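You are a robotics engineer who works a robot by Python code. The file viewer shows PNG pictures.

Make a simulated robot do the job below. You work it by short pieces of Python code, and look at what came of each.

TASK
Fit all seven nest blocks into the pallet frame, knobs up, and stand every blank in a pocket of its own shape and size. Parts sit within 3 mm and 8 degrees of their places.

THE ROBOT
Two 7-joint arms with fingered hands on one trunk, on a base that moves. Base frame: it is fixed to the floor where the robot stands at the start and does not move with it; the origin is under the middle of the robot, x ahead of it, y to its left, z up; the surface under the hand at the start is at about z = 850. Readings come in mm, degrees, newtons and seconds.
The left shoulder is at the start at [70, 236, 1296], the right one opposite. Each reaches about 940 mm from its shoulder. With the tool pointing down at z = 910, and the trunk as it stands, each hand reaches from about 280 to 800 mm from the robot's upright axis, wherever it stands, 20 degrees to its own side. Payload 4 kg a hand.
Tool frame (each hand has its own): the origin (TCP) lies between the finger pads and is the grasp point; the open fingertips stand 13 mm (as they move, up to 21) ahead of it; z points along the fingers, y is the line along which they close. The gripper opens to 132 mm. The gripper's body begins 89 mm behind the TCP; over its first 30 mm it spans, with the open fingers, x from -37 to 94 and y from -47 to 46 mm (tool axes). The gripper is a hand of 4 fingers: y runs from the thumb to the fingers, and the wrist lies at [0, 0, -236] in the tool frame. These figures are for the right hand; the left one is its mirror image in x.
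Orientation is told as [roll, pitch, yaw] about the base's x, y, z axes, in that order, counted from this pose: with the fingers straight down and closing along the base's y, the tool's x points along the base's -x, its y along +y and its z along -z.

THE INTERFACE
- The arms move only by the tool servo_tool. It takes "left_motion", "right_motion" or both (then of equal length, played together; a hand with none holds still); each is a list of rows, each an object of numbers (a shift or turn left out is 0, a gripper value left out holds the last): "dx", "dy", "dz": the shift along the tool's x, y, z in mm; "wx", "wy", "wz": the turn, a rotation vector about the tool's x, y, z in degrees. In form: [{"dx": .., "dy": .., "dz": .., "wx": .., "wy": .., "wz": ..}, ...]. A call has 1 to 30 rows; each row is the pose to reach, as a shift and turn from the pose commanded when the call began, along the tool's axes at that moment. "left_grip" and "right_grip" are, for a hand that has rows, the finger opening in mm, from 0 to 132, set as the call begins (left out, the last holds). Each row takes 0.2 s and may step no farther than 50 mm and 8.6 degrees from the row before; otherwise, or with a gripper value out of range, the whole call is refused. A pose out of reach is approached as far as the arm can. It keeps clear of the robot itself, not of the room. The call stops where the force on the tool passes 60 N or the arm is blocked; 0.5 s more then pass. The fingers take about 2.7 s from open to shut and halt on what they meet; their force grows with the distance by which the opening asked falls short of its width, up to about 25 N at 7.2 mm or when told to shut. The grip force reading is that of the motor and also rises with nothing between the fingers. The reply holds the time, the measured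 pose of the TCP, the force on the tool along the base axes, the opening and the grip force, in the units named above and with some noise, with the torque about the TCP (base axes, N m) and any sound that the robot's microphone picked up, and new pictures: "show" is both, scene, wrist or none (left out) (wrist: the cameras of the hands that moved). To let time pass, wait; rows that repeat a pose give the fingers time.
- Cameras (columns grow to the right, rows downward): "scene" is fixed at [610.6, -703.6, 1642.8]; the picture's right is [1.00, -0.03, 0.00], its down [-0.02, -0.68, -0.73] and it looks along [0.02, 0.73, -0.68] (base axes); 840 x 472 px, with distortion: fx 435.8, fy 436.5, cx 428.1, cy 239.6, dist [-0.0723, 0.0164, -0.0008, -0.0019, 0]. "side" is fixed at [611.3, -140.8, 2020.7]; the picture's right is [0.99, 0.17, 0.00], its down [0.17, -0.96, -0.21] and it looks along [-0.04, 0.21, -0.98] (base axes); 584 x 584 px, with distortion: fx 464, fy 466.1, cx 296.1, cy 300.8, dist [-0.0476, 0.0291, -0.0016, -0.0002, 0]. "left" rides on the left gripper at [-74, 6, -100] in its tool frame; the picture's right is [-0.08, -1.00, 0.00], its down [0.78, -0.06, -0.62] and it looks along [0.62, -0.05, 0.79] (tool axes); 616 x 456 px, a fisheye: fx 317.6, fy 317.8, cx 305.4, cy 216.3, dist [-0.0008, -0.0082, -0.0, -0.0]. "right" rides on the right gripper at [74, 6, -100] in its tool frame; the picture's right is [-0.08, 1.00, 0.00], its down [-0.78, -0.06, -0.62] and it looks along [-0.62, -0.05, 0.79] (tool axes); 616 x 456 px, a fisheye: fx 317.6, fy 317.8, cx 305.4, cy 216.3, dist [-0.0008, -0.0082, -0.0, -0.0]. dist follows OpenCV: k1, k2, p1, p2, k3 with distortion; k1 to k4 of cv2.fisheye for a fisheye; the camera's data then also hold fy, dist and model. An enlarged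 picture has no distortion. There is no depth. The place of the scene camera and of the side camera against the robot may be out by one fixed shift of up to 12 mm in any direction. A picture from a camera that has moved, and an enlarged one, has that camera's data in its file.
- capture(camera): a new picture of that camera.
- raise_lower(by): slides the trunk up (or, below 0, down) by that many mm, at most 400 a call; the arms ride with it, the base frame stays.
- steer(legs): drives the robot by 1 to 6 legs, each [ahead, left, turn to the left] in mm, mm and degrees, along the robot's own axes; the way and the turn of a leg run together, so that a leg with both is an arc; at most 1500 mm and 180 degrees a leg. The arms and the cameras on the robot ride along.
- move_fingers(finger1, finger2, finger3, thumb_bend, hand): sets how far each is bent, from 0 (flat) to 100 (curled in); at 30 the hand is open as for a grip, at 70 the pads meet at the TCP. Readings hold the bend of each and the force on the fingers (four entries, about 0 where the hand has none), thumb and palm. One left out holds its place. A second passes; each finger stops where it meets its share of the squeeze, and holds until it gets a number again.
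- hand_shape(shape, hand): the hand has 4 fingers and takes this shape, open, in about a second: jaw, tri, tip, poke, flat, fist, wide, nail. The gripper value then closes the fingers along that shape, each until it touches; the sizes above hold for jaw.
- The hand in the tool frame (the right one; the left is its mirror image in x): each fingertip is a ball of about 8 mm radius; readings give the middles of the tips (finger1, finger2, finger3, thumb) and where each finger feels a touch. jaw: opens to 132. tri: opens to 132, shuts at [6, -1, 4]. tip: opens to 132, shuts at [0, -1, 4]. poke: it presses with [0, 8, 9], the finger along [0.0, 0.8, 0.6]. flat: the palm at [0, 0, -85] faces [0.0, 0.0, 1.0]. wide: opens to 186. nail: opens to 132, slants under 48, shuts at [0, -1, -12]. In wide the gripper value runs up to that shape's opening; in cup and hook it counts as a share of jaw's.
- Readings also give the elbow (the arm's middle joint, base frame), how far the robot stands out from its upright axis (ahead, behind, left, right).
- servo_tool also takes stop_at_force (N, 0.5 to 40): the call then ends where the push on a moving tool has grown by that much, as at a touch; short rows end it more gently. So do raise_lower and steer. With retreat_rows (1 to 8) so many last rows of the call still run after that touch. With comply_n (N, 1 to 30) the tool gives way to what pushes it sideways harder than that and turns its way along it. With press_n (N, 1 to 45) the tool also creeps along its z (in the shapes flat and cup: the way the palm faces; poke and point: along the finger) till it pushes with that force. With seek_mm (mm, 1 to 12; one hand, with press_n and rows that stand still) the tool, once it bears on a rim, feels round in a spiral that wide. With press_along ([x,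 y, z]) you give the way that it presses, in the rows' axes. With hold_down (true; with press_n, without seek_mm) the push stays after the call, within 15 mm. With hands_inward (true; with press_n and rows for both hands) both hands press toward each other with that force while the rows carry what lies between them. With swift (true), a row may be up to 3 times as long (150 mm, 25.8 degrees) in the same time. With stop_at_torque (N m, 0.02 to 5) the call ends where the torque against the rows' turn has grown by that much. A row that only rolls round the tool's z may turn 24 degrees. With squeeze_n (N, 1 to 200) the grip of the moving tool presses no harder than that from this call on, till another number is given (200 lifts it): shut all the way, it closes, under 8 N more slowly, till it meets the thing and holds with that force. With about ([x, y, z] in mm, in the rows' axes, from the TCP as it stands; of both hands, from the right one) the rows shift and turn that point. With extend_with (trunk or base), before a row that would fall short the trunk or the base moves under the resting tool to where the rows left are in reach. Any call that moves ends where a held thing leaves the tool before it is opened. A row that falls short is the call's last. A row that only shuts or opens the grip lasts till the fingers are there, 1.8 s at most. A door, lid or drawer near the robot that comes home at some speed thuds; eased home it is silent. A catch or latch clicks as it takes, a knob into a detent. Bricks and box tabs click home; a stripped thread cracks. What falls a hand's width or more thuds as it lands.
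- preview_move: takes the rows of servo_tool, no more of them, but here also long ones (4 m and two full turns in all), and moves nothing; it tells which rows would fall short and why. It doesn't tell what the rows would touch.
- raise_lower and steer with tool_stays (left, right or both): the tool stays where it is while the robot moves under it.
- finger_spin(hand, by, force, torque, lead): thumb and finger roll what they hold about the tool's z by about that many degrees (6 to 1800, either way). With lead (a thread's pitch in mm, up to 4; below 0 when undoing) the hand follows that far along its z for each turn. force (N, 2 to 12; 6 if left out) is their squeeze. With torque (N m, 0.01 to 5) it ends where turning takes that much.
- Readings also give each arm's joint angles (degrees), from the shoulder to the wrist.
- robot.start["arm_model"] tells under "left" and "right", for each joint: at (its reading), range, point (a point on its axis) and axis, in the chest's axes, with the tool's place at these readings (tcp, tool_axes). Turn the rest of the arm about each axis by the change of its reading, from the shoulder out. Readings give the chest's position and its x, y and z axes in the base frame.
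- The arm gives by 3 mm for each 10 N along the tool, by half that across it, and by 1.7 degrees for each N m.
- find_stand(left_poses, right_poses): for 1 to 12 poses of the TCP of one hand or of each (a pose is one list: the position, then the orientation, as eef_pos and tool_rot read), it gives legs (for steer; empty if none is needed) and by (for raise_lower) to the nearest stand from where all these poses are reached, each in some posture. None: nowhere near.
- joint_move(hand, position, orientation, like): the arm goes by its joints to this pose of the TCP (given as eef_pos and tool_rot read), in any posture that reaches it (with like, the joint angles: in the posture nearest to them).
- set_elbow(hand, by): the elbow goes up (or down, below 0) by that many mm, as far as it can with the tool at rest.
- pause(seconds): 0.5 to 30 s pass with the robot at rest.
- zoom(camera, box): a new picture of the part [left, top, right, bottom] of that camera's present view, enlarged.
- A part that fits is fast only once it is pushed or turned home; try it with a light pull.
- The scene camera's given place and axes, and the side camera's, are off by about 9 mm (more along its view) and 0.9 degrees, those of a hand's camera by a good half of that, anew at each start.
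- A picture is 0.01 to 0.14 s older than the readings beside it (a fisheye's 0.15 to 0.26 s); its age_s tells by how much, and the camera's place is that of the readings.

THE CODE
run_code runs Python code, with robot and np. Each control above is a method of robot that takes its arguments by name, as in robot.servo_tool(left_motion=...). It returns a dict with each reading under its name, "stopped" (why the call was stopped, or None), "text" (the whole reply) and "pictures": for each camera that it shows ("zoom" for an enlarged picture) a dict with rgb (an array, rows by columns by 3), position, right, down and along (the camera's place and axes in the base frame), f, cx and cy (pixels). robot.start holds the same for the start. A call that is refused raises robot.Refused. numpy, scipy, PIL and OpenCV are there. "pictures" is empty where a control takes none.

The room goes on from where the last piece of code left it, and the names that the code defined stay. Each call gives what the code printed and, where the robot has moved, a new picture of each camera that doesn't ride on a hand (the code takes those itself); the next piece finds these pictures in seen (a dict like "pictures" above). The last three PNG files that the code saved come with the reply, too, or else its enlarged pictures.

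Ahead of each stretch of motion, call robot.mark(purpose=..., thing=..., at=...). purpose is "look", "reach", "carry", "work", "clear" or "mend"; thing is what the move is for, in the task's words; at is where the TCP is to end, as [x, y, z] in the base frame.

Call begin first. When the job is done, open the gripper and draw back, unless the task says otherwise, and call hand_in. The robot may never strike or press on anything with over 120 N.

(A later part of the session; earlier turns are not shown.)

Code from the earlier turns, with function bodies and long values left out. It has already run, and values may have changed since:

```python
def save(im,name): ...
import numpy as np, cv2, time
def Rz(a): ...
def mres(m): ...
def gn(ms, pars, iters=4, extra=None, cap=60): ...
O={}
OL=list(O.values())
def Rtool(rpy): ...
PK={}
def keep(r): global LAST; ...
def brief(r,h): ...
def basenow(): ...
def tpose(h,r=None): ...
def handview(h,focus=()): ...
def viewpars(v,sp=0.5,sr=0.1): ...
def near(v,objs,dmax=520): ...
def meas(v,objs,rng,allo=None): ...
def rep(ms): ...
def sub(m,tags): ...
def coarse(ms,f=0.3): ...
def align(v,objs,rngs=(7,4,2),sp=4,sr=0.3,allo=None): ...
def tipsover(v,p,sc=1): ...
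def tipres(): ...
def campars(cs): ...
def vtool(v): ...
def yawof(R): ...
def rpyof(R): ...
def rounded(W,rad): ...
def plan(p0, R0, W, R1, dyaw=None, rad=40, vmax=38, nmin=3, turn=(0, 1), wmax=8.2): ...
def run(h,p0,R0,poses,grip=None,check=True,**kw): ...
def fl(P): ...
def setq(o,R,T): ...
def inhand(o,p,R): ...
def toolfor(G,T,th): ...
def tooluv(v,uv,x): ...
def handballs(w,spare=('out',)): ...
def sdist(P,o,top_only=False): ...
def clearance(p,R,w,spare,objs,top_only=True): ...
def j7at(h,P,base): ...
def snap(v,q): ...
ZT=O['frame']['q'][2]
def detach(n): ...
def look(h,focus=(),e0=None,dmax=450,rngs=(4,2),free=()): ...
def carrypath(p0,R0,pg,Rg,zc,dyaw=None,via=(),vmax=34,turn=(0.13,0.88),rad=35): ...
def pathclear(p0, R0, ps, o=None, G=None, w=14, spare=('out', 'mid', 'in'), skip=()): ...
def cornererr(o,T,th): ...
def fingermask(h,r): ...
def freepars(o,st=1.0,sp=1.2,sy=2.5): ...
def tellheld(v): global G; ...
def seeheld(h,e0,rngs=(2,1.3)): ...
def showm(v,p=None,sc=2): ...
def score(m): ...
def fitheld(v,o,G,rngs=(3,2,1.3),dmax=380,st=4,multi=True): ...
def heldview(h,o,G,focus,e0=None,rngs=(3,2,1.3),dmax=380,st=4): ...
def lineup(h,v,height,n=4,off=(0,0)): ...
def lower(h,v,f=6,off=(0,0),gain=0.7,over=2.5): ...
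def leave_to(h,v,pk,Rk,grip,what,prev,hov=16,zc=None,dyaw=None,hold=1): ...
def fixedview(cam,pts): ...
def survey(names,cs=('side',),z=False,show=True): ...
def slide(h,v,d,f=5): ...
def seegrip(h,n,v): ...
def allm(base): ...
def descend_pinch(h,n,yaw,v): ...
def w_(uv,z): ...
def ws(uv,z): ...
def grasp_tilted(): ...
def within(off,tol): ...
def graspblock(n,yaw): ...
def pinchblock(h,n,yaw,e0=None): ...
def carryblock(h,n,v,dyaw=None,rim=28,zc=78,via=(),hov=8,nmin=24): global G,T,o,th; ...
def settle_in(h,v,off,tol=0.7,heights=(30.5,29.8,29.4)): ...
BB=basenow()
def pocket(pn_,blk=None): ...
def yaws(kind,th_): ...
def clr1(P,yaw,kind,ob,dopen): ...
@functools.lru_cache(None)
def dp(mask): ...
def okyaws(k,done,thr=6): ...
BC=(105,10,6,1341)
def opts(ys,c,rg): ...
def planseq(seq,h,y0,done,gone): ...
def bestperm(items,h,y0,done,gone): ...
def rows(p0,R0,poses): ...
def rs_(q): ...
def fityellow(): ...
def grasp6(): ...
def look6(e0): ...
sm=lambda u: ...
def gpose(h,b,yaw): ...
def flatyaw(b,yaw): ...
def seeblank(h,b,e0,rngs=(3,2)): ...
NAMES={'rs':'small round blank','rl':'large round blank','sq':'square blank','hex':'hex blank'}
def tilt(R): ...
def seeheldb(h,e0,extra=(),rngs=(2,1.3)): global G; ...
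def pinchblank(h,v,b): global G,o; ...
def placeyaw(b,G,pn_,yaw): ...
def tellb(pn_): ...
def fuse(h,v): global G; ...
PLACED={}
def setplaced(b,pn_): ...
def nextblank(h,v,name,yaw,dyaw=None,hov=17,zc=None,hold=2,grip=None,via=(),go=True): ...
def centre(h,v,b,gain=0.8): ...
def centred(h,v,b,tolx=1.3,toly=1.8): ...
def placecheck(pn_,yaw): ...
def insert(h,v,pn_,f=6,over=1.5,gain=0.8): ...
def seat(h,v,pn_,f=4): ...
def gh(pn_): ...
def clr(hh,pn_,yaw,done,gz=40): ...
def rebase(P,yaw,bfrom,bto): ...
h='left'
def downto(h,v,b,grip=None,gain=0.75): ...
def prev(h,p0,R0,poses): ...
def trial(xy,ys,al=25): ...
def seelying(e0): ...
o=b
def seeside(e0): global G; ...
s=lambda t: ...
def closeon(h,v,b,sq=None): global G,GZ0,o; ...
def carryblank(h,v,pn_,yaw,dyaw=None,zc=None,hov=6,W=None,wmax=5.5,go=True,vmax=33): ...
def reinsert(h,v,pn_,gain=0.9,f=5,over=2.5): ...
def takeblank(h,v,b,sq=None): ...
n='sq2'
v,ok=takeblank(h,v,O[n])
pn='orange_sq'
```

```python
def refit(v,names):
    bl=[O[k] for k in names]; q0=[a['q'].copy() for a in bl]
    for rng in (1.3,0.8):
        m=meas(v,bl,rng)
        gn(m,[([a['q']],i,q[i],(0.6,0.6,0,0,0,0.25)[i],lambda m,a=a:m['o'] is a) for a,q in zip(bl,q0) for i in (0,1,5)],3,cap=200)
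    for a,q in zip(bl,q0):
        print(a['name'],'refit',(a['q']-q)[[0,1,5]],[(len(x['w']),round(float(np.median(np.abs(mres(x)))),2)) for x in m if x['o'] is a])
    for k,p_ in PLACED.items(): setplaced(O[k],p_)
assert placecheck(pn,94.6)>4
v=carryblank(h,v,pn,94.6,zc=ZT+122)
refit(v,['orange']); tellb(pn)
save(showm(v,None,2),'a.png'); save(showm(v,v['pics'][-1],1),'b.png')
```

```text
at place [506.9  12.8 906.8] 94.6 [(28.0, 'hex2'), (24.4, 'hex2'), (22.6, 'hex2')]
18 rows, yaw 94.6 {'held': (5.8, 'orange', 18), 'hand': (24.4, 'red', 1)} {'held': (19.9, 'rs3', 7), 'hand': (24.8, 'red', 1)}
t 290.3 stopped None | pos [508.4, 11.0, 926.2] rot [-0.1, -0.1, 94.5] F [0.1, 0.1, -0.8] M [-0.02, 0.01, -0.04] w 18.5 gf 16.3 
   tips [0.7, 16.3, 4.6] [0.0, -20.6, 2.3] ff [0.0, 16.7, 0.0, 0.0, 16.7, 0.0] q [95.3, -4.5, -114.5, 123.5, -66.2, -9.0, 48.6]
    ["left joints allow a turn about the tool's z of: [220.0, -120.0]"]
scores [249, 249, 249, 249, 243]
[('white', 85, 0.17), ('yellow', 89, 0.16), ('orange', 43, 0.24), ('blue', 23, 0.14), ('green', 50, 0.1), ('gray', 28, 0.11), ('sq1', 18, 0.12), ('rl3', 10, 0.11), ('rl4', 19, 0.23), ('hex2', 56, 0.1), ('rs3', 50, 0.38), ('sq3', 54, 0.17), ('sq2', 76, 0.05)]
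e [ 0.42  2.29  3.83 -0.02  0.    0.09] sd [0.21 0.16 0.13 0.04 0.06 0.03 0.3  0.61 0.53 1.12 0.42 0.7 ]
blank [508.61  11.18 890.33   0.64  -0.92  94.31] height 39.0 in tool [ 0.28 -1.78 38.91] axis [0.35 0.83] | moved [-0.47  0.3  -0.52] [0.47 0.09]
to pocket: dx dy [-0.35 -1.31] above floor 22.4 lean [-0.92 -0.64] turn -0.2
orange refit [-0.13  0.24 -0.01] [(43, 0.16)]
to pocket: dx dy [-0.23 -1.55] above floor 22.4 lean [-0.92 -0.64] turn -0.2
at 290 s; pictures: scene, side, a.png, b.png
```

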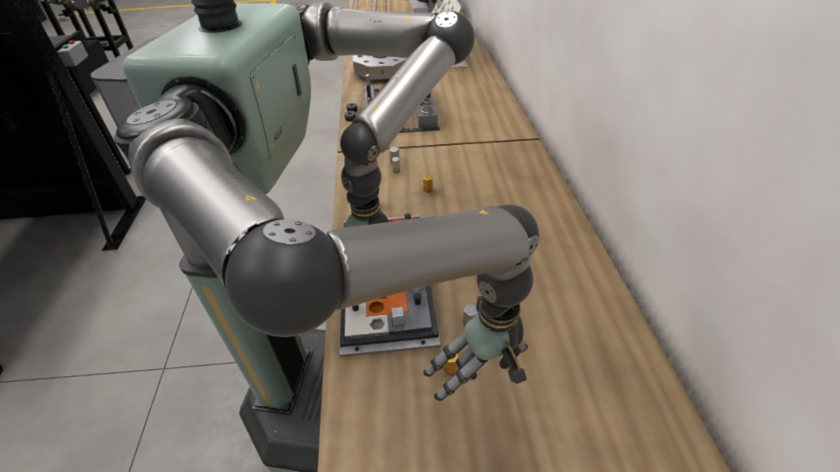

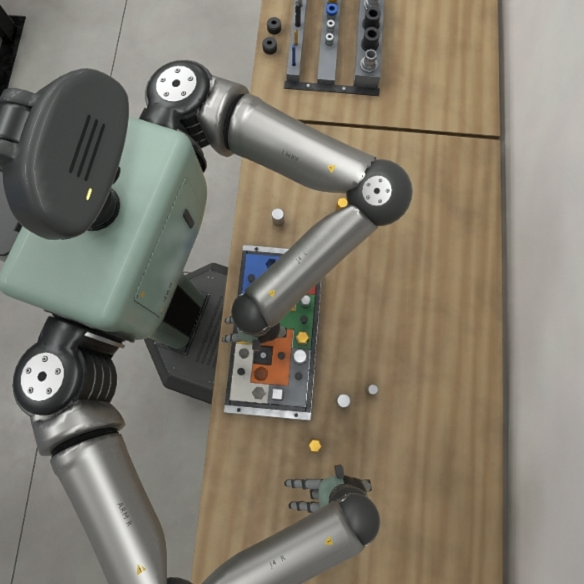

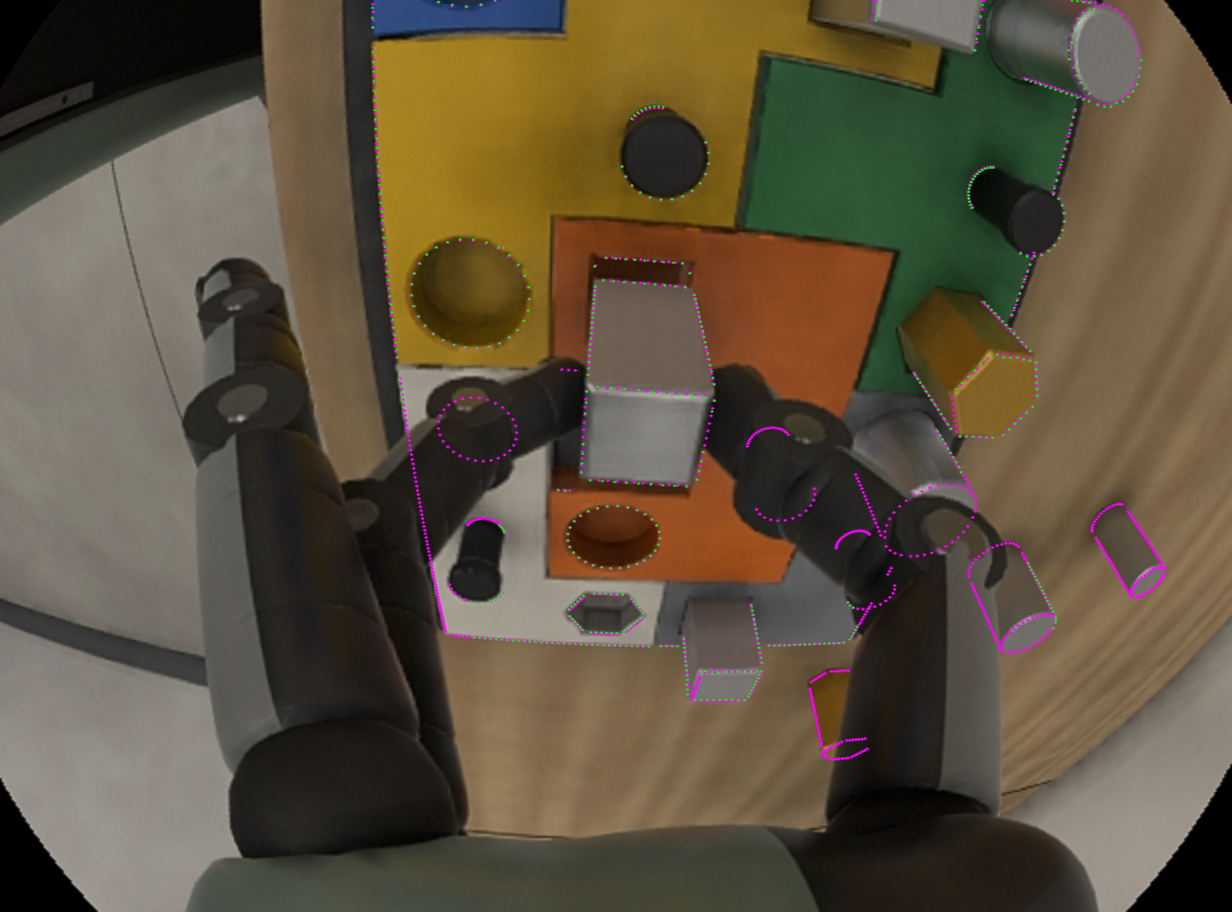

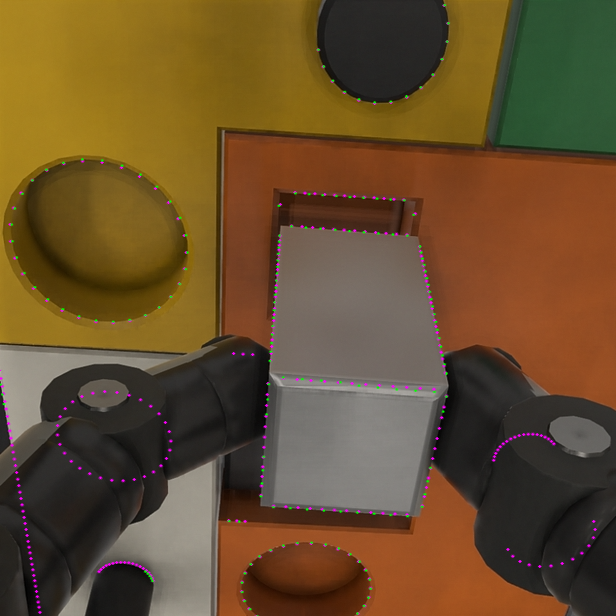

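```python
def settle_see(h,v,pn_):
    keep(robot.pause(seconds=0.5)); v=seeheldb(h,v['e']); refit(v,[PK[pn_]['block']]); fuse(h,v); tellb(pn_); return v
v=settle_see(h,v,pn)
v=insert(h,v,pn,over=2.5,gain=0.75,f=5)
save(showm(v,None,2),'a.png'); save(showm(v,v['pics'][-1],1),'b.png')
```

```text
scores [231, 140, 231, 231, 224]
[('white', 84, 0.18), ('yellow', 89, 0.16), ('orange', 41, 0.14), ('blue', 23, 0.16), ('green', 50, 0.08), ('gray', 25, 0.12), ('sq1', 18, 0.14), ('rl3', 11, 0.14), ('rl4', 15, 0.25), ('hex2', 56, 0.09), ('rs3', 49, 0.33), ('sq3', 54, 0.17), ('sq2', 72, 0.05)]
e [ 0.35  2.45  1.33 -0.01  0.01  0.07] sd [0.21 0.16 0.13 0.04 0.06 0.04 0.31 0.61 0.56 1.14 0.43 0.75]
blank [508.72  11.68 888.25   0.57  -0.88  94.21] height 36.9 in tool [ 0.23 -1.74 38.83] axis [0.32 0.81] | moved [-0.35  0.07 -0.66] [-0.03 -0.02]
orange refit [-0.05  0.34 -0.03] [(42, 0.03)]
to pocket: dx dy [-0.09 -1.46] above floor 20.3 lean [-0.88 -0.57] turn -0.3
to pocket: dx dy [-0.07 -1.52] above floor 20.1 lean [-0.88 -0.57] turn -0.3
t 292.8 stopped stopped in row 6 (left hand): the force on the tool changed by as much as was asked; the commanded pose now lies on the row's line, as far along as the tool got | pos [507.1, 12.8, 905.7] rot [0.2, -0.1, 95.0] F [0.9, -0.6, 0.2] M [-0.01, -0.02, 0.0] w 18.5 gf 16.7 
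   tips [0.7, 16.3, 4.6] [0.0, -20.6, 2.3] ff [0.0, 16.8, 0.1, 0.0, 16.9, 0.1] q [92.8, -4.7, -116.9, 121.8, -65.1, -11.5, 47.4]
    ["left joints allow a turn about the tool's z of: [220.0, -130.0]", "stopped in row 6 (left hand): the force on the tool changed by as much as was asked; the commanded pose now lies on the row's line, as far along as the tool got"]
scores [100, 80, 180, 176, 93]
[('white', 85, 0.21), ('yellow', 82, 0.13), ('orange', 63, 0.07), ('blue', 22, 0.15), ('green', 51, 0.16), ('gray', 20, 0.15), ('sq1', 15, 0.07), ('rs2', 76, 0.16), ('rl4', 24, 0.19), ('hex2', 54, 0.07), ('rs3', 30, 0.37), ('sq3', 45, 0.17), ('sq2', 54, 0.05)]
e [ 1.94  1.98  0.94 -0.05 -0.03  0.01] sd [0.18 0.16 0.12 0.04 0.06 0.03 0.47 1.05 0.57 1.77 0.65 0.77]
blank [508.44  13.09 868.01   0.47  -0.59  94.89] height 16.7 in tool [ 0.44 -1.67 38.81] axis [0.19 0.62] | moved [-0.21  0.11 -0.79] [-0.13 -0.19]
to pocket: dx dy [-0.36 -0.05] above floor -0.0 lean [-0.59 -0.47] turn 0.4
at 293 s; pictures: scene, side, a.png, b.png
```

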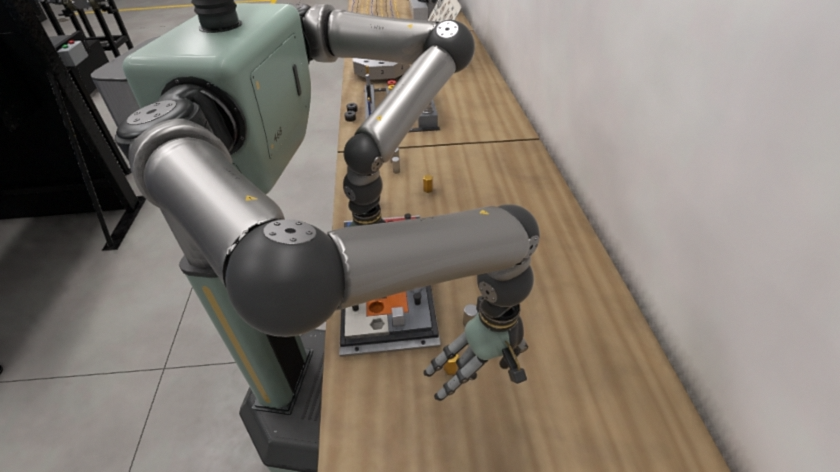

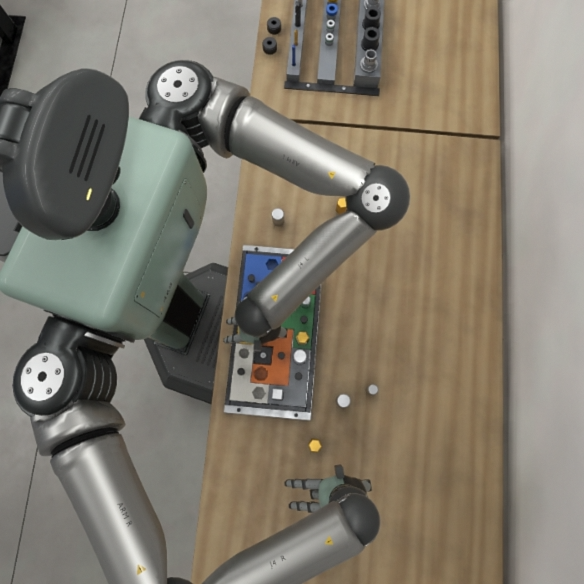

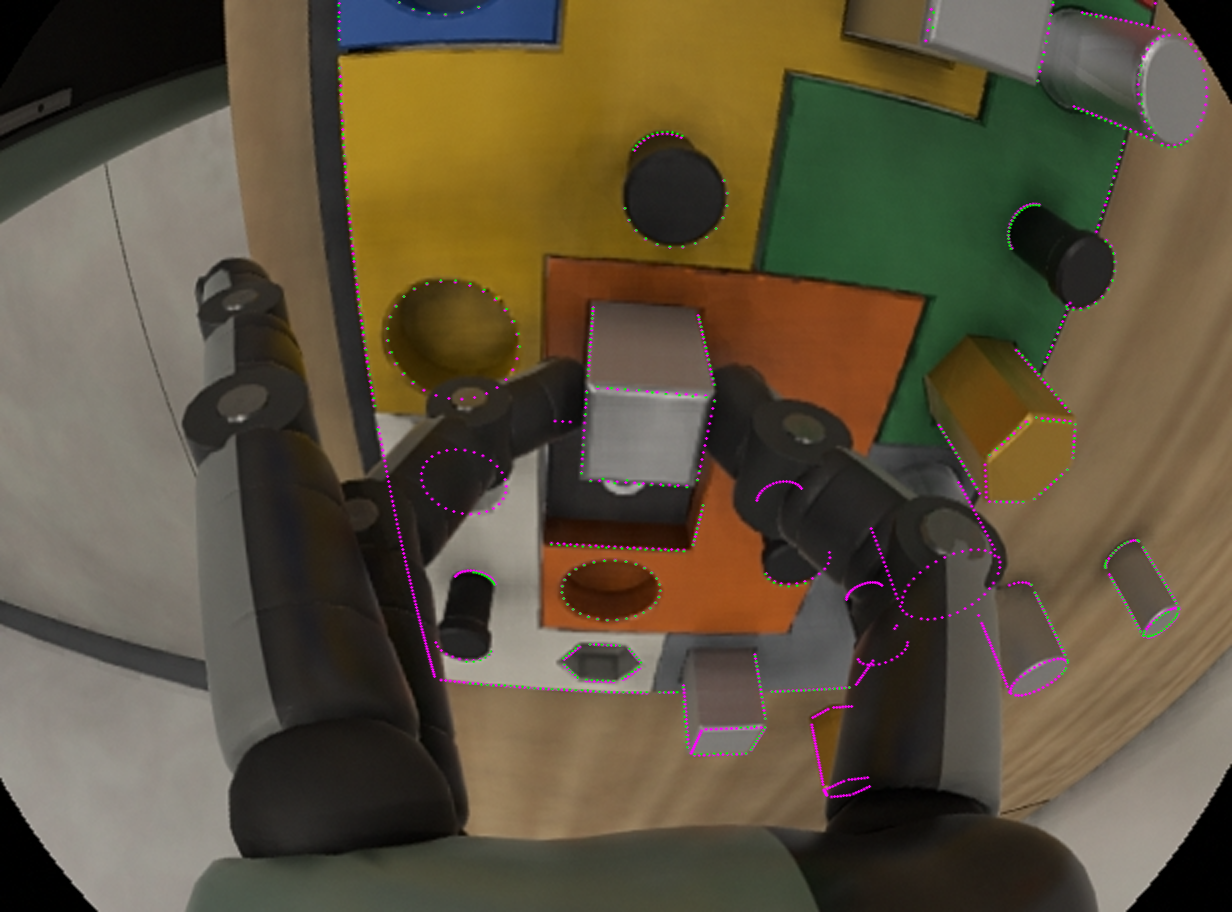

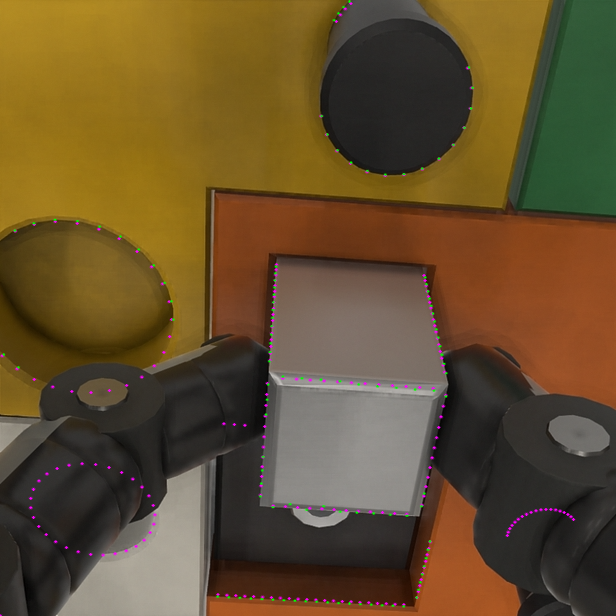

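```python
setplaced(o,pn)
pP,yP=rebase(np.r_[O['hex1']['q'][:2],ZT+115],77.3,BC,BB); print(pP,yP)
p0,R0=vtool(v); Rp=Rtool([0,0,yP])
ps=[(p0,R0)]*2+plan(p0,R0,[np.r_[p0[:2],pP[2]],pP],Rp,rad=30,vmax=42,turn=(0.16,1))
c=pathclear(p0,R0,ps[2:],w=45,spare=('out',)); print(len(ps),c,clearance(p0,R0,45,('in','mid','out'),OL))
assert c['hand'][0]>4
robot.mark(purpose='clear',thing='square blank',at=fl(pP))
run('left',p0,R0,ps,grip=45)
bn=basenow(); a=np.radians(BC[2]-bn[2]); dl=(Rz(-bn[2])@np.array([BC[0]-bn[0],BC[1]-bn[1],0]))[:2]
Vm=np.array([[np.sin(a),-(1-np.cos(a))],[1-np.cos(a),np.sin(a)]])/a; leg=np.linalg.solve(Vm,dl); print(bn,leg,np.degrees(a))
print(tpose('left')[0],tpose('right')[0])
vv=survey(['sq1','sq2','rs3','rl3','sq3','hex2'],cs=('side',),z=False)
for k,p_ in PLACED.items(): print(k,O[k]['q'][:2]-pocket(p_)[0][:2]); setplaced(O[k],p_)
z=robot.zoom(camera='side',box=[190,235,360,425]); save(z['pictures']['zoom']['rgb'],'z2.png')
```

```text
[865.75 303.08 966.35] 62.099999999999994
19 {'held': (99, None), 'hand': (8.2, 'sq2', 1)} (8.2, 'sq2')
t 298.7 stopped None | pos [865.4, 299.2, 967.0] rot [-0.1, 0.3, 62.1] F [-0.3, 0.0, 0.3] M [-0.01, 0.0, -0.03] w 44.2 gf 0.0 
   tips [0.3, 30.5, 4.5] [-0.3, -31.9, 4.0] ff [0.0, 0.1, 0.1, 0.0, 0.0, 0.1] q [105.1, 40.4, -126.2, 87.2, -63.8, 12.7, -62.6]
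    ["left joints allow a turn about the tool's z of: [110.0, -240.0]"]
(244.1, 84.1, -9.2, 1339.1) [-137.38  -78.18] 15.2
[865.4 299.2 967. ] [ 730.5 -290.9  964.5]
sq1 [547.37 107.73 867.35   0.     0.     4.7 ] [('side', 27, 0.01)]
sq2 [508.72  12.3  867.35   0.     0.    94.56] [('side', 27, 0.03)]
rs3 [593.11 110.92 867.35   0.     0.     0.  ] [('side', 20, 0.17)]
rl3 [603.91 -25.96 867.35   0.     0.     0.  ] [('side', 20, 0.25)]
sq3 [ 566.48 -120.96  867.35    0.      0.      5.31] [('side', 18, 0.04)]
hex2 [602.21  19.58 867.35   0.     0.    95.14] [('side', 18, 0.1)]
rs3 [-0.75 -0.71]
rl3 [ 0.35 -0.56]
sq3 [ 1.04 -0.16]
hex2 [ 0.74 -0.48]
sq1 [0.02 0.78]
sq2 [-0.15 -0.5 ]
at 299 s; pictures: scene, side, z2.png
```

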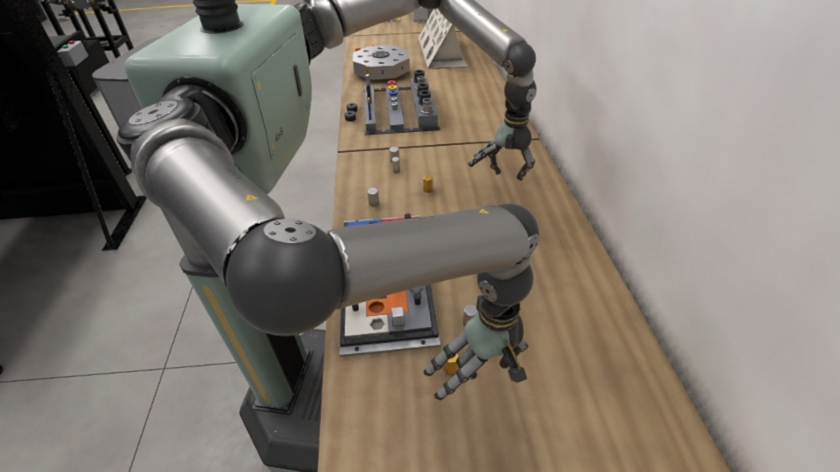

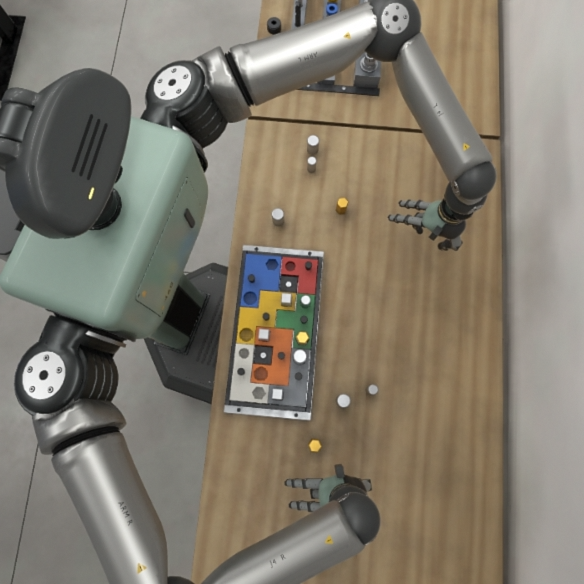

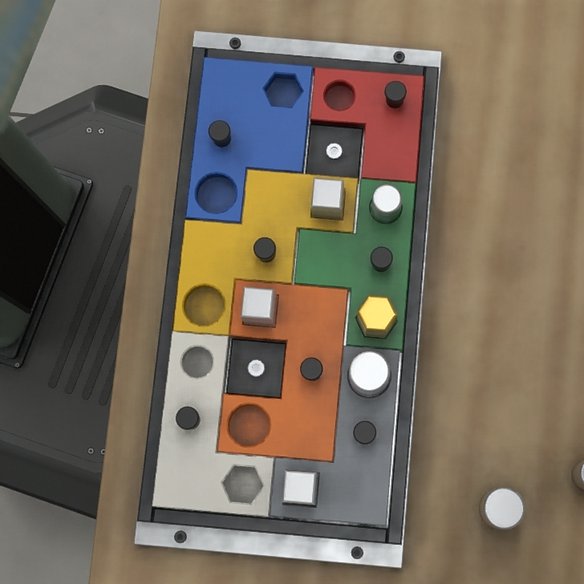

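```python
robot.mark(purpose='reach',thing='hex blank',at=fl(np.r_[O['hex1']['q'][:2],ZT+115]))
r=keep(robot.steer(legs=[[float(leg[0]),float(leg[1]),float(np.degrees(a))]])); brief(r,'left'); brief(r,'right'); print(basenow())
n='hex1'
v=seeblank('left',O[n],None,rngs=(8,5,2))
save(showm(v,None,2),'a.png')
```

```text
t 300.7 stopped None | pos [648.4, 380.2, 967.0] rot [-0.2, 0.2, 77.2] F [-0.2, 0.1, 0.1] M [-0.04, -0.02, 0.02] w 44.2 gf 0.0 
   tips [0.3, 30.5, 4.5] [-0.3, -31.9, 4.0] ff [0.1, 0.0, 0.0, 0.0, 0.1, 0.0] q [105.1, 40.4, -126.2, 87.1, -63.8, 12.7, -62.6]
t 300.7 stopped None | pos [669.2, -226.1, 964.9] rot [0.1, -0.3, 123.2] F [-0.5, 0.3, 0.1] M [-0.03, -0.04, -0.06] w 45.3 gf 0.1 
   tips [0.2, 29.8, 4.8] [0.1, -32.2, 2.6] ff [0.1, 0.0, 0.0, 0.0, 0.0, 0.1] q [99.2, 46.4, -114.4, 96.3, -71.5, 4.5, -68.0]
(102.3, 11.7, 5.7, 1338.2)
[('blue', 16, 0.16), ('green', 62, 0.39), ('red', 146, 0.09), ('rs1', 80, 0.18), ('rl2', 25, 0.37), ('hex1', 84, 0.09), ('sq1', 55, 0.38), ('rs3', 47, 0.24)]
e [ 1.08  0.47  1.92  0.01 -0.03  0.03]
hex1 [647.31 385.4  851.35   0.     0.   -11.26] in tool [ -6.22   1.48 116.48] yaw 77.3 flat yaw 78.7
at 301 s; pictures: scene, side, a.png
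```

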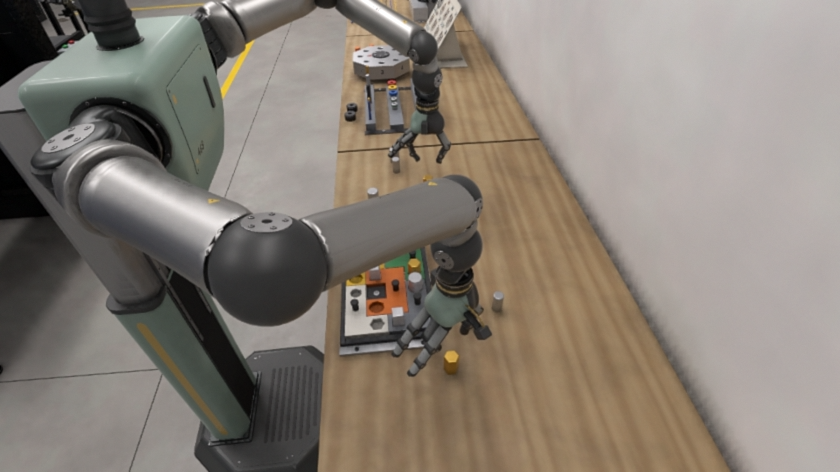

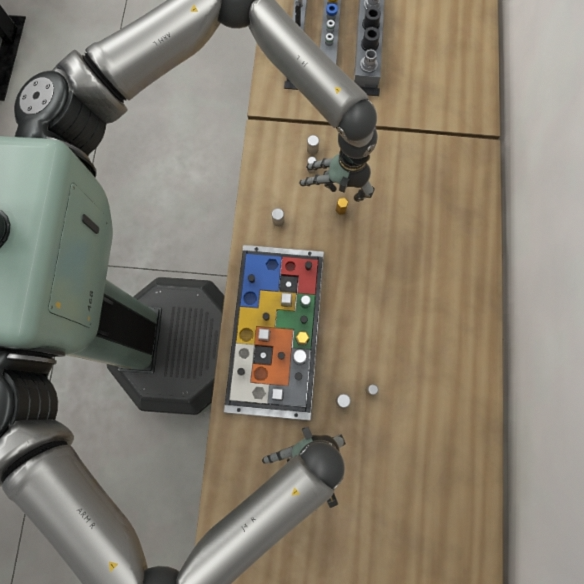

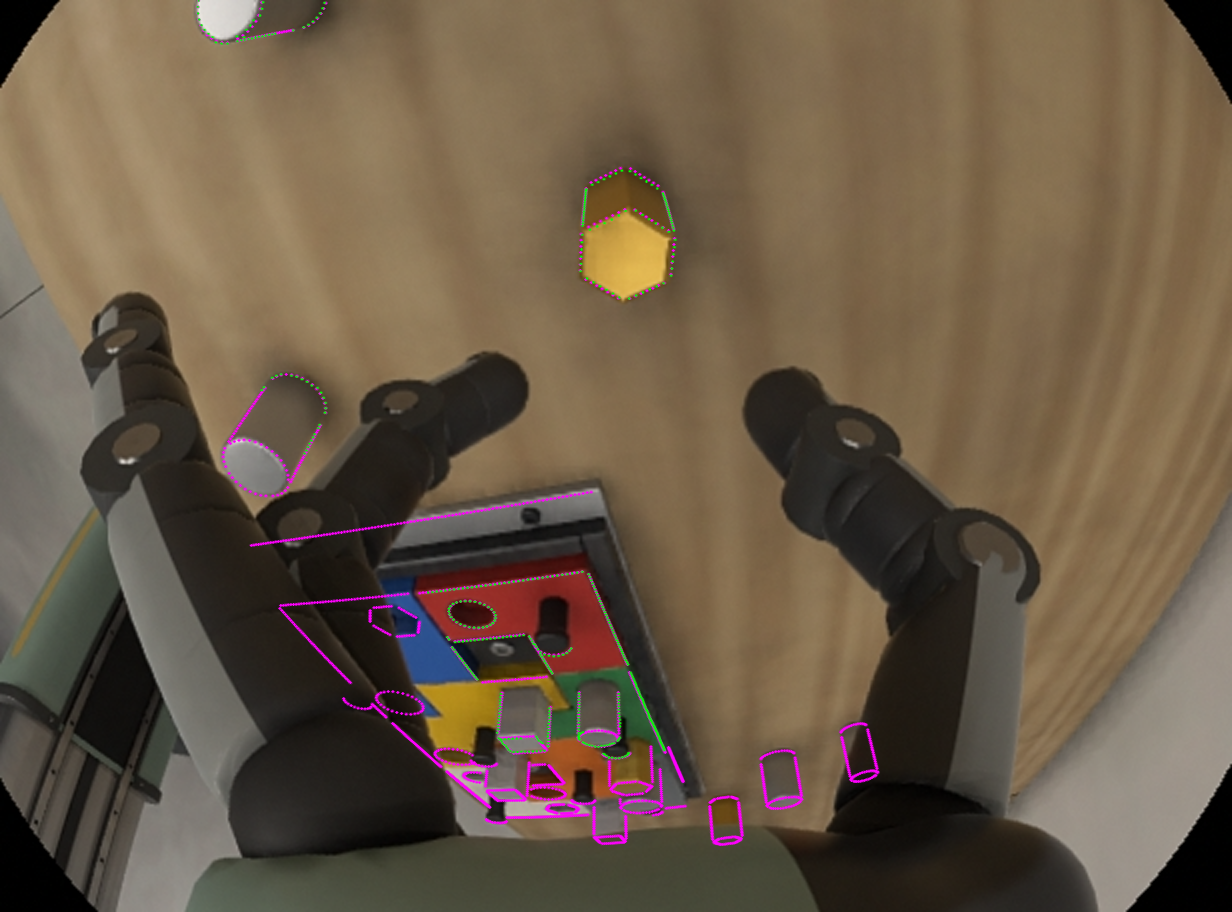

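```python
h='left'
v,ok=takeblank(h,v,O[n],sq=18)
pn='blue_hex'
if ok and placecheck(pn,64.6)>4:
    v=carryblank(h,v,pn,64.6,zc=ZT+112,W=[(0,ZT+80),(0.5,ZT+112)])
    if abs(v['e'][2]-1)>1.0: v=settle_see(h,v,pn)
    else: refit(v,[PK[pn]['block']]); tellb(pn)
save(showm(v,None,2),'a.png'); save(showm(v,v['pics'][-1],1),'b.png')
```

```text
{'held': (99, None), 'hand': (6.5, 'hex1', 4)}
t 302.2 stopped None | pos [646.9, 385.2, 891.7] rot [0.1, 0.3, 78.8] F [-0.5, -0.2, -1.4] M [0.01, 0.02, 0.0] w 44.2 gf 0.1 
   tips [0.3, 30.5, 4.5] [-0.3, -31.9, 4.0] ff [0.0, 0.0, 0.1, 0.0, 0.1, 0.0] q [94.3, 39.5, -123.6, 81.1, -59.6, 8.0, -64.5]
    ["left joints allow a turn about the tool's z of: [110.0, -250.0]"]
[('red', 87, 0.19), ('rs1', 39, 0.07), ('hex1', 84, 0.06)]
e [ 0.93  0.65  3.19 -0.05  0.    0.  ]
hex1 [647.47 385.12 851.35   0.     0.   -11.1 ] in tool [-1.11 -0.16 41.19] yaw 78.7 flat yaw 78.9
t 303.9 stopped None | pos [647.2, 385.1, 891.4] rot [0.1, 0.3, 78.8] F [-0.5, -0.9, 0.9] M [0.0, 0.0, 0.0] w 21.6 gf 18.2 
   tips [0.4, 18.4, 5.2] [0.6, -20.4, 3.4] ff [0.0, 16.3, 0.0, 0.0, 16.8, 0.0] q [94.2, 39.5, -123.6, 81.0, -59.5, 8.0, -64.5]
    ["left joints allow a turn about the tool's z of: [110.0, -250.0]"]
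[None, [0.2, 14.5, 5.8], None, [-0.5, -12.5, 4.6]] [[-23.1, 93.7, -4.4], [0.4, 18.4, 5.2], [22.5, 93.6, -3.3], [0.6, -20.4, 3.4]]
scores [153, 152, 153, 156, 146]
[('red', 77, 0.15), ('rs1', 38, 0.05), ('hex1', 62, 0.1)]
e [ 0.83  1.4   2.38 -0.03  0.01 -0.  ] sd [0.58 0.33 0.57 0.09 0.1  0.09 0.58 0.66 0.89 1.37 0.62 1.5 ]
blank [647.4  384.57 851.62  -1.4   -0.36 -10.8 ] height 0.3 in tool [ 0.13 -0.24 39.81] axis [-1.09  0.52] | moved [ 1.23 -0.08 -1.38] [-1.31  0.62]
GZ0 40.8 ok True
at place [494.1 196.1 908. ] 64.1 [(46.1, 'blue'), (45.6, 'red'), (43.8, 'red')]
13 rows, yaw 64.1 {'held': (5.7, 'blue', 13), 'hand': (43.6, 'rl2', 5)} {'held': (43.6, 'blue', 7), 'hand': (43.6, 'rl2', 3)}
t 307.0 stopped None | pos [495.9, 195.6, 925.1] rot [0.3, -0.2, 64.0] F [0.2, 1.0, -2.3] M [0.01, 0.01, 0.0] w 21.5 gf 18.1 
   tips [0.4, 18.4, 5.2] [0.6, -20.4, 3.4] ff [0.1, 16.5, 0.1, 0.0, 16.5, 0.0] q [96.6, 31.9, -118.3, 120.6, -65.9, -7.5, -36.0]
    ["left joints allow a turn about the tool's z of: [140.0, -210.0]"]
scores [175, 175, 175, 174, 173]
[('yellow', 94, 0.17), ('blue', 105, 0.21), ('green', 26, 0.28), ('red', 167, 0.2), ('frame', 84, 0.17), ('rl2', 18, 0.21), ('sq2', 19, 0.19), ('rs3', 35, 0.22), ('hex1', 64, 0.06)]
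e [ 0.96  0.97  1.56 -0.01  0.12 -0.06] sd [0.29 0.17 0.19 0.06 0.08 0.04 0.3  0.59 0.76 1.34 0.57 1.45]
blank [494.09 196.56 886.04  -0.45  -0.82 -25.81] height 34.7 in tool [-0.42 -0.34 38.92] axis [-0.23  1.16] | moved [-0.96 -0.06 -1.68] [0.86 0.64]
to pocket: dx dy [-0.33  0.38] above floor 17.2 lean [-0.82  0.45] turn -0.4
blue refit [ 0.01  0.36 -0.03] [(107, 0.11)]
to pocket: dx dy [-0.36  0.04] above floor 17.2 lean [-0.82  0.45] turn -0.4
at 307 s; pictures: scene, side, a.png, b.png
```

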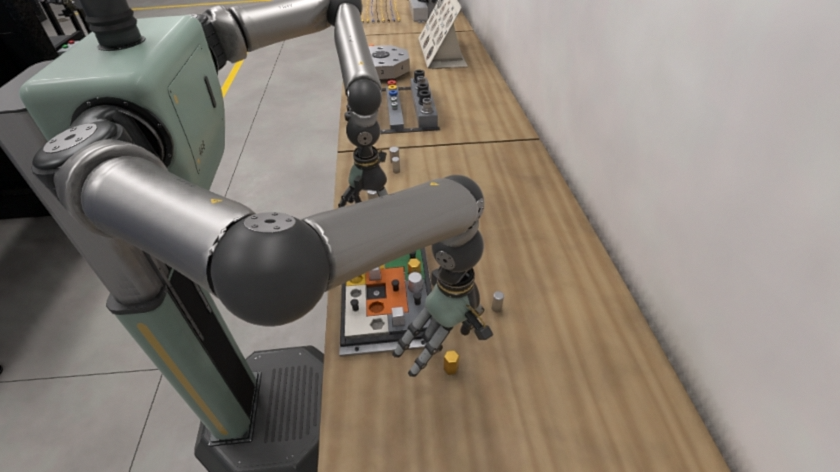

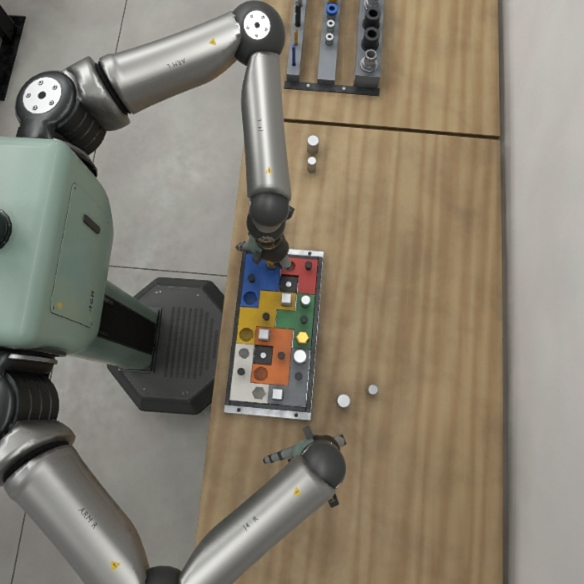

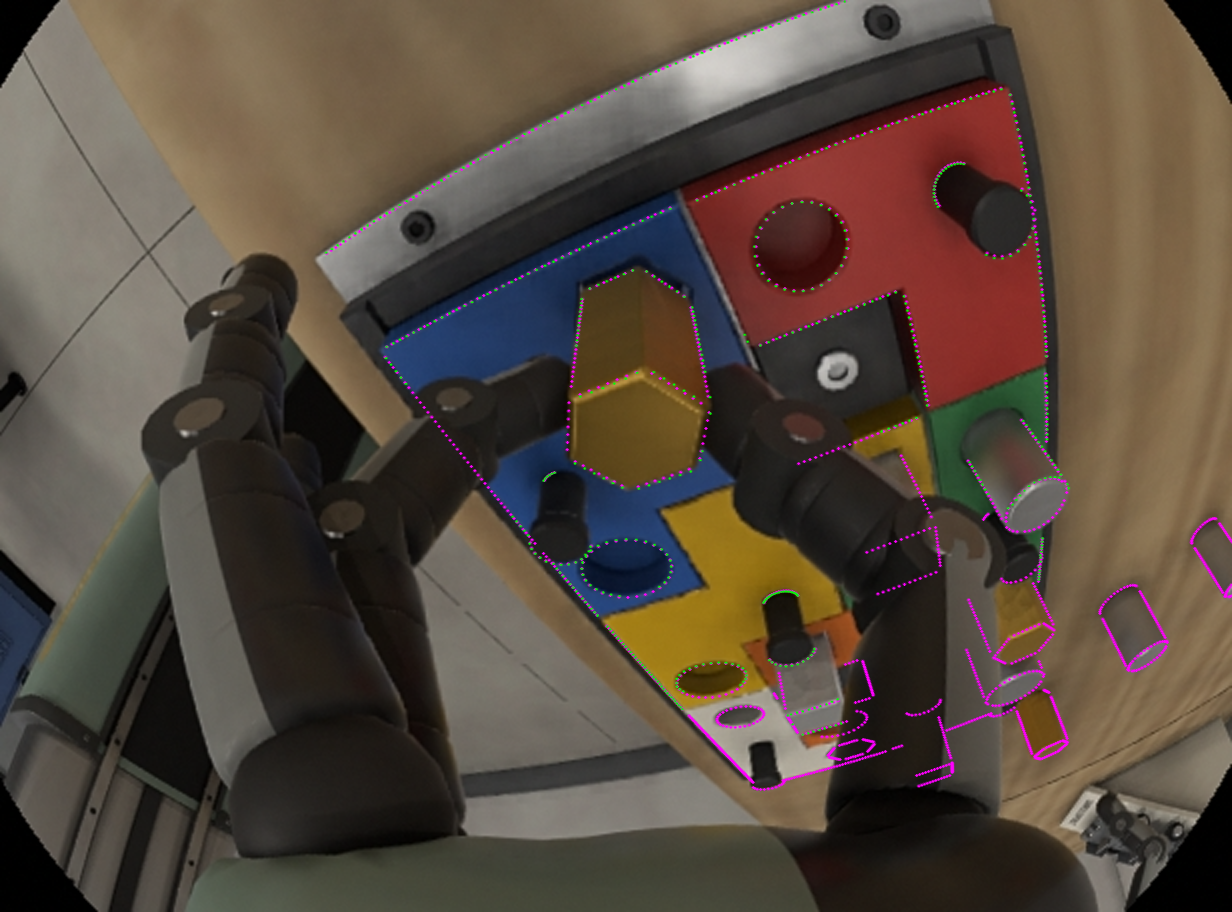

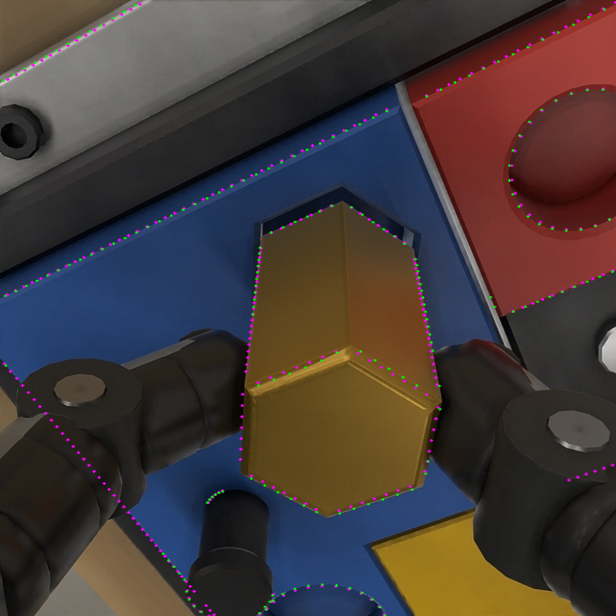

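```python
v=insert(h,v,pn,over=2.5,gain=0.75,f=5)
save(showm(v,v['pics'][-1],1),'b.png')
```

```text
to pocket: dx dy [-0.42 -0.11] above floor 16.9 lean [-0.82  0.45] turn -0.4
t 308.5 stopped None | pos [494.6, 196.7, 907.6] rot [1.1, 0.4, 64.7] F [0.2, -1.4, 1.1] M [-0.01, 0.01, -0.01] w 21.5 gf 18.2 
   tips [0.4, 18.4, 5.2] [0.3, -19.2, 3.0] ff [0.0, 16.8, 0.0, 0.0, 17.3, 0.1] q [94.4, 31.4, -119.1, 118.1, -64.8, -8.0, -37.5]
    ["left joints allow a turn about the tool's z of: [140.0, -210.0]"]
scores [119, 119, 113, 123, 114]
[('yellow', 91, 0.17), ('blue', 119, 0.11), ('green', 21, 0.2), ('red', 160, 0.15), ('frame', 83, 0.16), ('rl2', 11, 0.18), ('sq2', 39, 0.36), ('hex2', 15, 0.29), ('rs3', 43, 0.48), ('hex1', 42, 0.06)]
e [ 1.66 -0.12  3.11 -0.01  0.06 -0.09] sd [0.26 0.15 0.18 0.06 0.07 0.04 0.48 1.   0.89 1.82 1.03 1.46]
blank [494.08 196.15 870.68  -2.2    1.07 -25.12] height 19.3 in tool [ 0.88 -0.35 38.87] axis [-2.28  0.97] | moved [ 0.34  0.07 -1.86] [-2.05 -0.19]
to pocket: dx dy [-0.4 -0.4] above floor 1.8 lean [1.07 2.2 ] turn 0.3
at 308 s; pictures: scene, side, b.png
```

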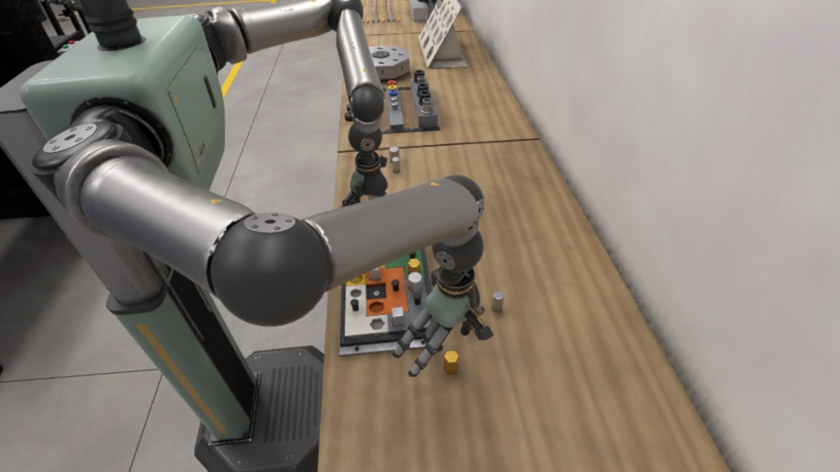

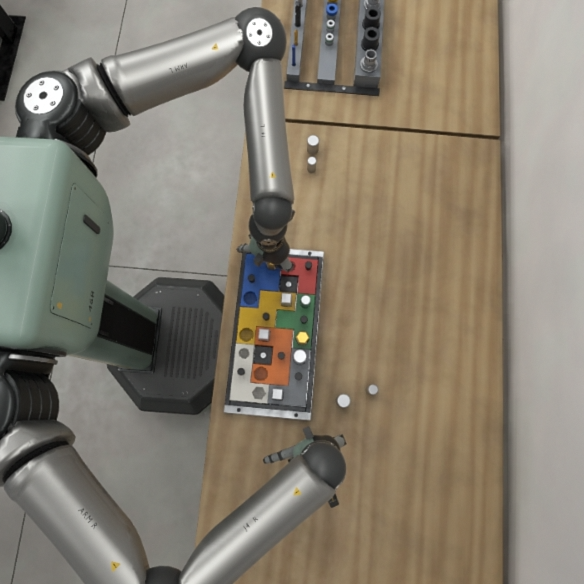

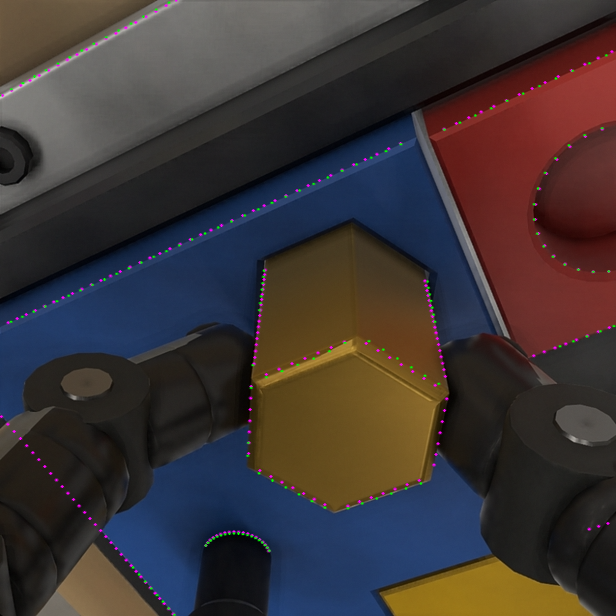

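```python
setplaced(o,pn)
n='rs1'
oth=[a for a in OL if a['name']!=n]
for y in (35,45,55,65,75):
    pk,Rk=gpose(h,O[n],y); print(y,clearance(pk,Rk,42,('out','mid','in'),oth),clearance(pk,Rk,22,('out','mid','in'),oth))
v=nextblank(h,v,n,55,zc=ZT+100)
v,ok=takeblank(h,v,O[n],sq=18)
pn='red_rs'
if ok: print(placecheck(pn,35)); ps=carryblank(h,v,pn,35,go=False,zc=ZT+120,W=[(0,ZT+75),(0.55,ZT+120)])
save(showm(v,None,2),'a.png')
```

```text
35 (-0.8, 'rl1') (-0.8, 'rl1')
45 (7.5, 'rl1') (7.5, 'rl1')
55 (16.9, 'rl1') (16.9, 'rl1')
65 (26.5, 'rl1') (25.7, 'rl1')
75 (32.6, 'rl1') (31.1, 'rl1')
14 rows {'held': (99, None), 'hand': (6.8, 'hex1', 1)} (6.8, 'hex1')
t 312.7 stopped None | pos [549.6, 488.0, 907.7] rot [0.3, -0.4, 55.0] F [0.5, 0.5, 0.5] M [-0.01, 0.03, -0.01] w 42.1 gf 0.1 
   tips [0.2, 28.9, 4.2] [0.5, -30.0, 3.0] ff [0.0, 0.0, 0.1, 0.0, 0.0, 0.0] q [99.5, 61.3, -125.7, 95.3, -62.7, 1.6, -97.7]
    ["left joints allow a turn about the tool's z of: [80.0, -270.0]"]
[('red', 12, 0.24), ('rl1', 41, 0.24), ('rs1', 83, 0.13), ('rl2', 76, 0.26), ('hex1', 14, 0.07)]
e [ 1.43  0.63  2.04 -0.02  0.    0.02]
rs1 [549.96 488.76 851.35   0.     0.     0.  ] in tool [-0.31 -0.43 57.09] yaw 55.1 flat yaw 55.1
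{'held': (99, None), 'hand': (6.7, 'rs1', 2)}
t 313.8 stopped None | pos [549.1, 488.7, 891.6] rot [0.2, 0.2, 55.1] F [-0.3, -1.5, -0.1] M [0.04, 0.01, -0.03] w 42.1 gf 0.0 
   tips [0.2, 28.9, 4.2] [0.5, -30.0, 3.0] ff [0.0, 0.1, 0.0, 0.0, 0.0, 0.0] q [95.6, 61.6, -122.6, 93.6, -62.3, 1.0, -99.4]
    ["left joints allow a turn about the tool's z of: [80.0, -280.0]"]
[('red', 8, 0.27), ('rl1', 41, 0.21), ('rs1', 83, 0.16), ('rl2', 80, 0.26)]
e [ 0.95  0.53  2.05 -0.02  0.01  0.06]
rs1 [549.75 488.58 851.35   0.     0.     0.  ] in tool [-0.23 -1.07 41.28] yaw 55.2 flat yaw 55.2
t 316.3 stopped None | pos [549.4, 489.4, 892.1] rot [0.3, 0.2, 55.1] F [0.0, 0.8, -0.2] M [0.02, 0.03, -0.01] w 20.3 gf 18.0 
   tips [-0.1, 16.0, 5.0] [0.7, -20.3, 3.3] ff [0.1, 15.6, 0.1, 0.0, 15.5, 0.0] q [95.6, 61.5, -122.6, 93.5, -62.3, 1.1, -99.3]
    ["left joints allow a turn about the tool's z of: [80.0, -280.0]"]
[None, [0.5, 10.7, 4.5], None, [0.2, -12.9, 3.3]] [[-22.7, 80.1, 2.9], [-0.1, 16.0, 5.0], [23.1, 78.7, 2.7], [0.7, -20.3, 3.3]]
scores [108, 105, 111, 109, 102]
[('rl1', 41, 0.16), ('rl2', 73, 0.25), ('rs1', 56, 0.1)]
e [ 1.15 -0.4   1.51  0.03 -0.02  0.1 ] sd [0.34 0.21 0.47 0.09 0.1  0.07 0.44 0.75 1.3  1.54 0.91]
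blank [550.65 489.26 852.64   0.08  -0.59  -0.16] height 1.3 in tool [-0.11 -1.63 40.06] axis [0.41 0.39] | moved [ 0.12 -0.56 -1.23] [0.33 0.52]
GZ0 41.0 ok True
at place [540.4 200.4 908.1] 35 [(16.8, 'hex1'), (16.9, 'hex1'), (16.9, 'hex1')]
16.8
15 rows, yaw 35 {'held': (5.9, 'red', 15), 'hand': (17.2, 'rl1', 1)} {'held': (37.9, 'rl1', 1), 'hand': (24.5, 'rl1', 1)}
at 316 s; pictures: scene, side, a.png
```

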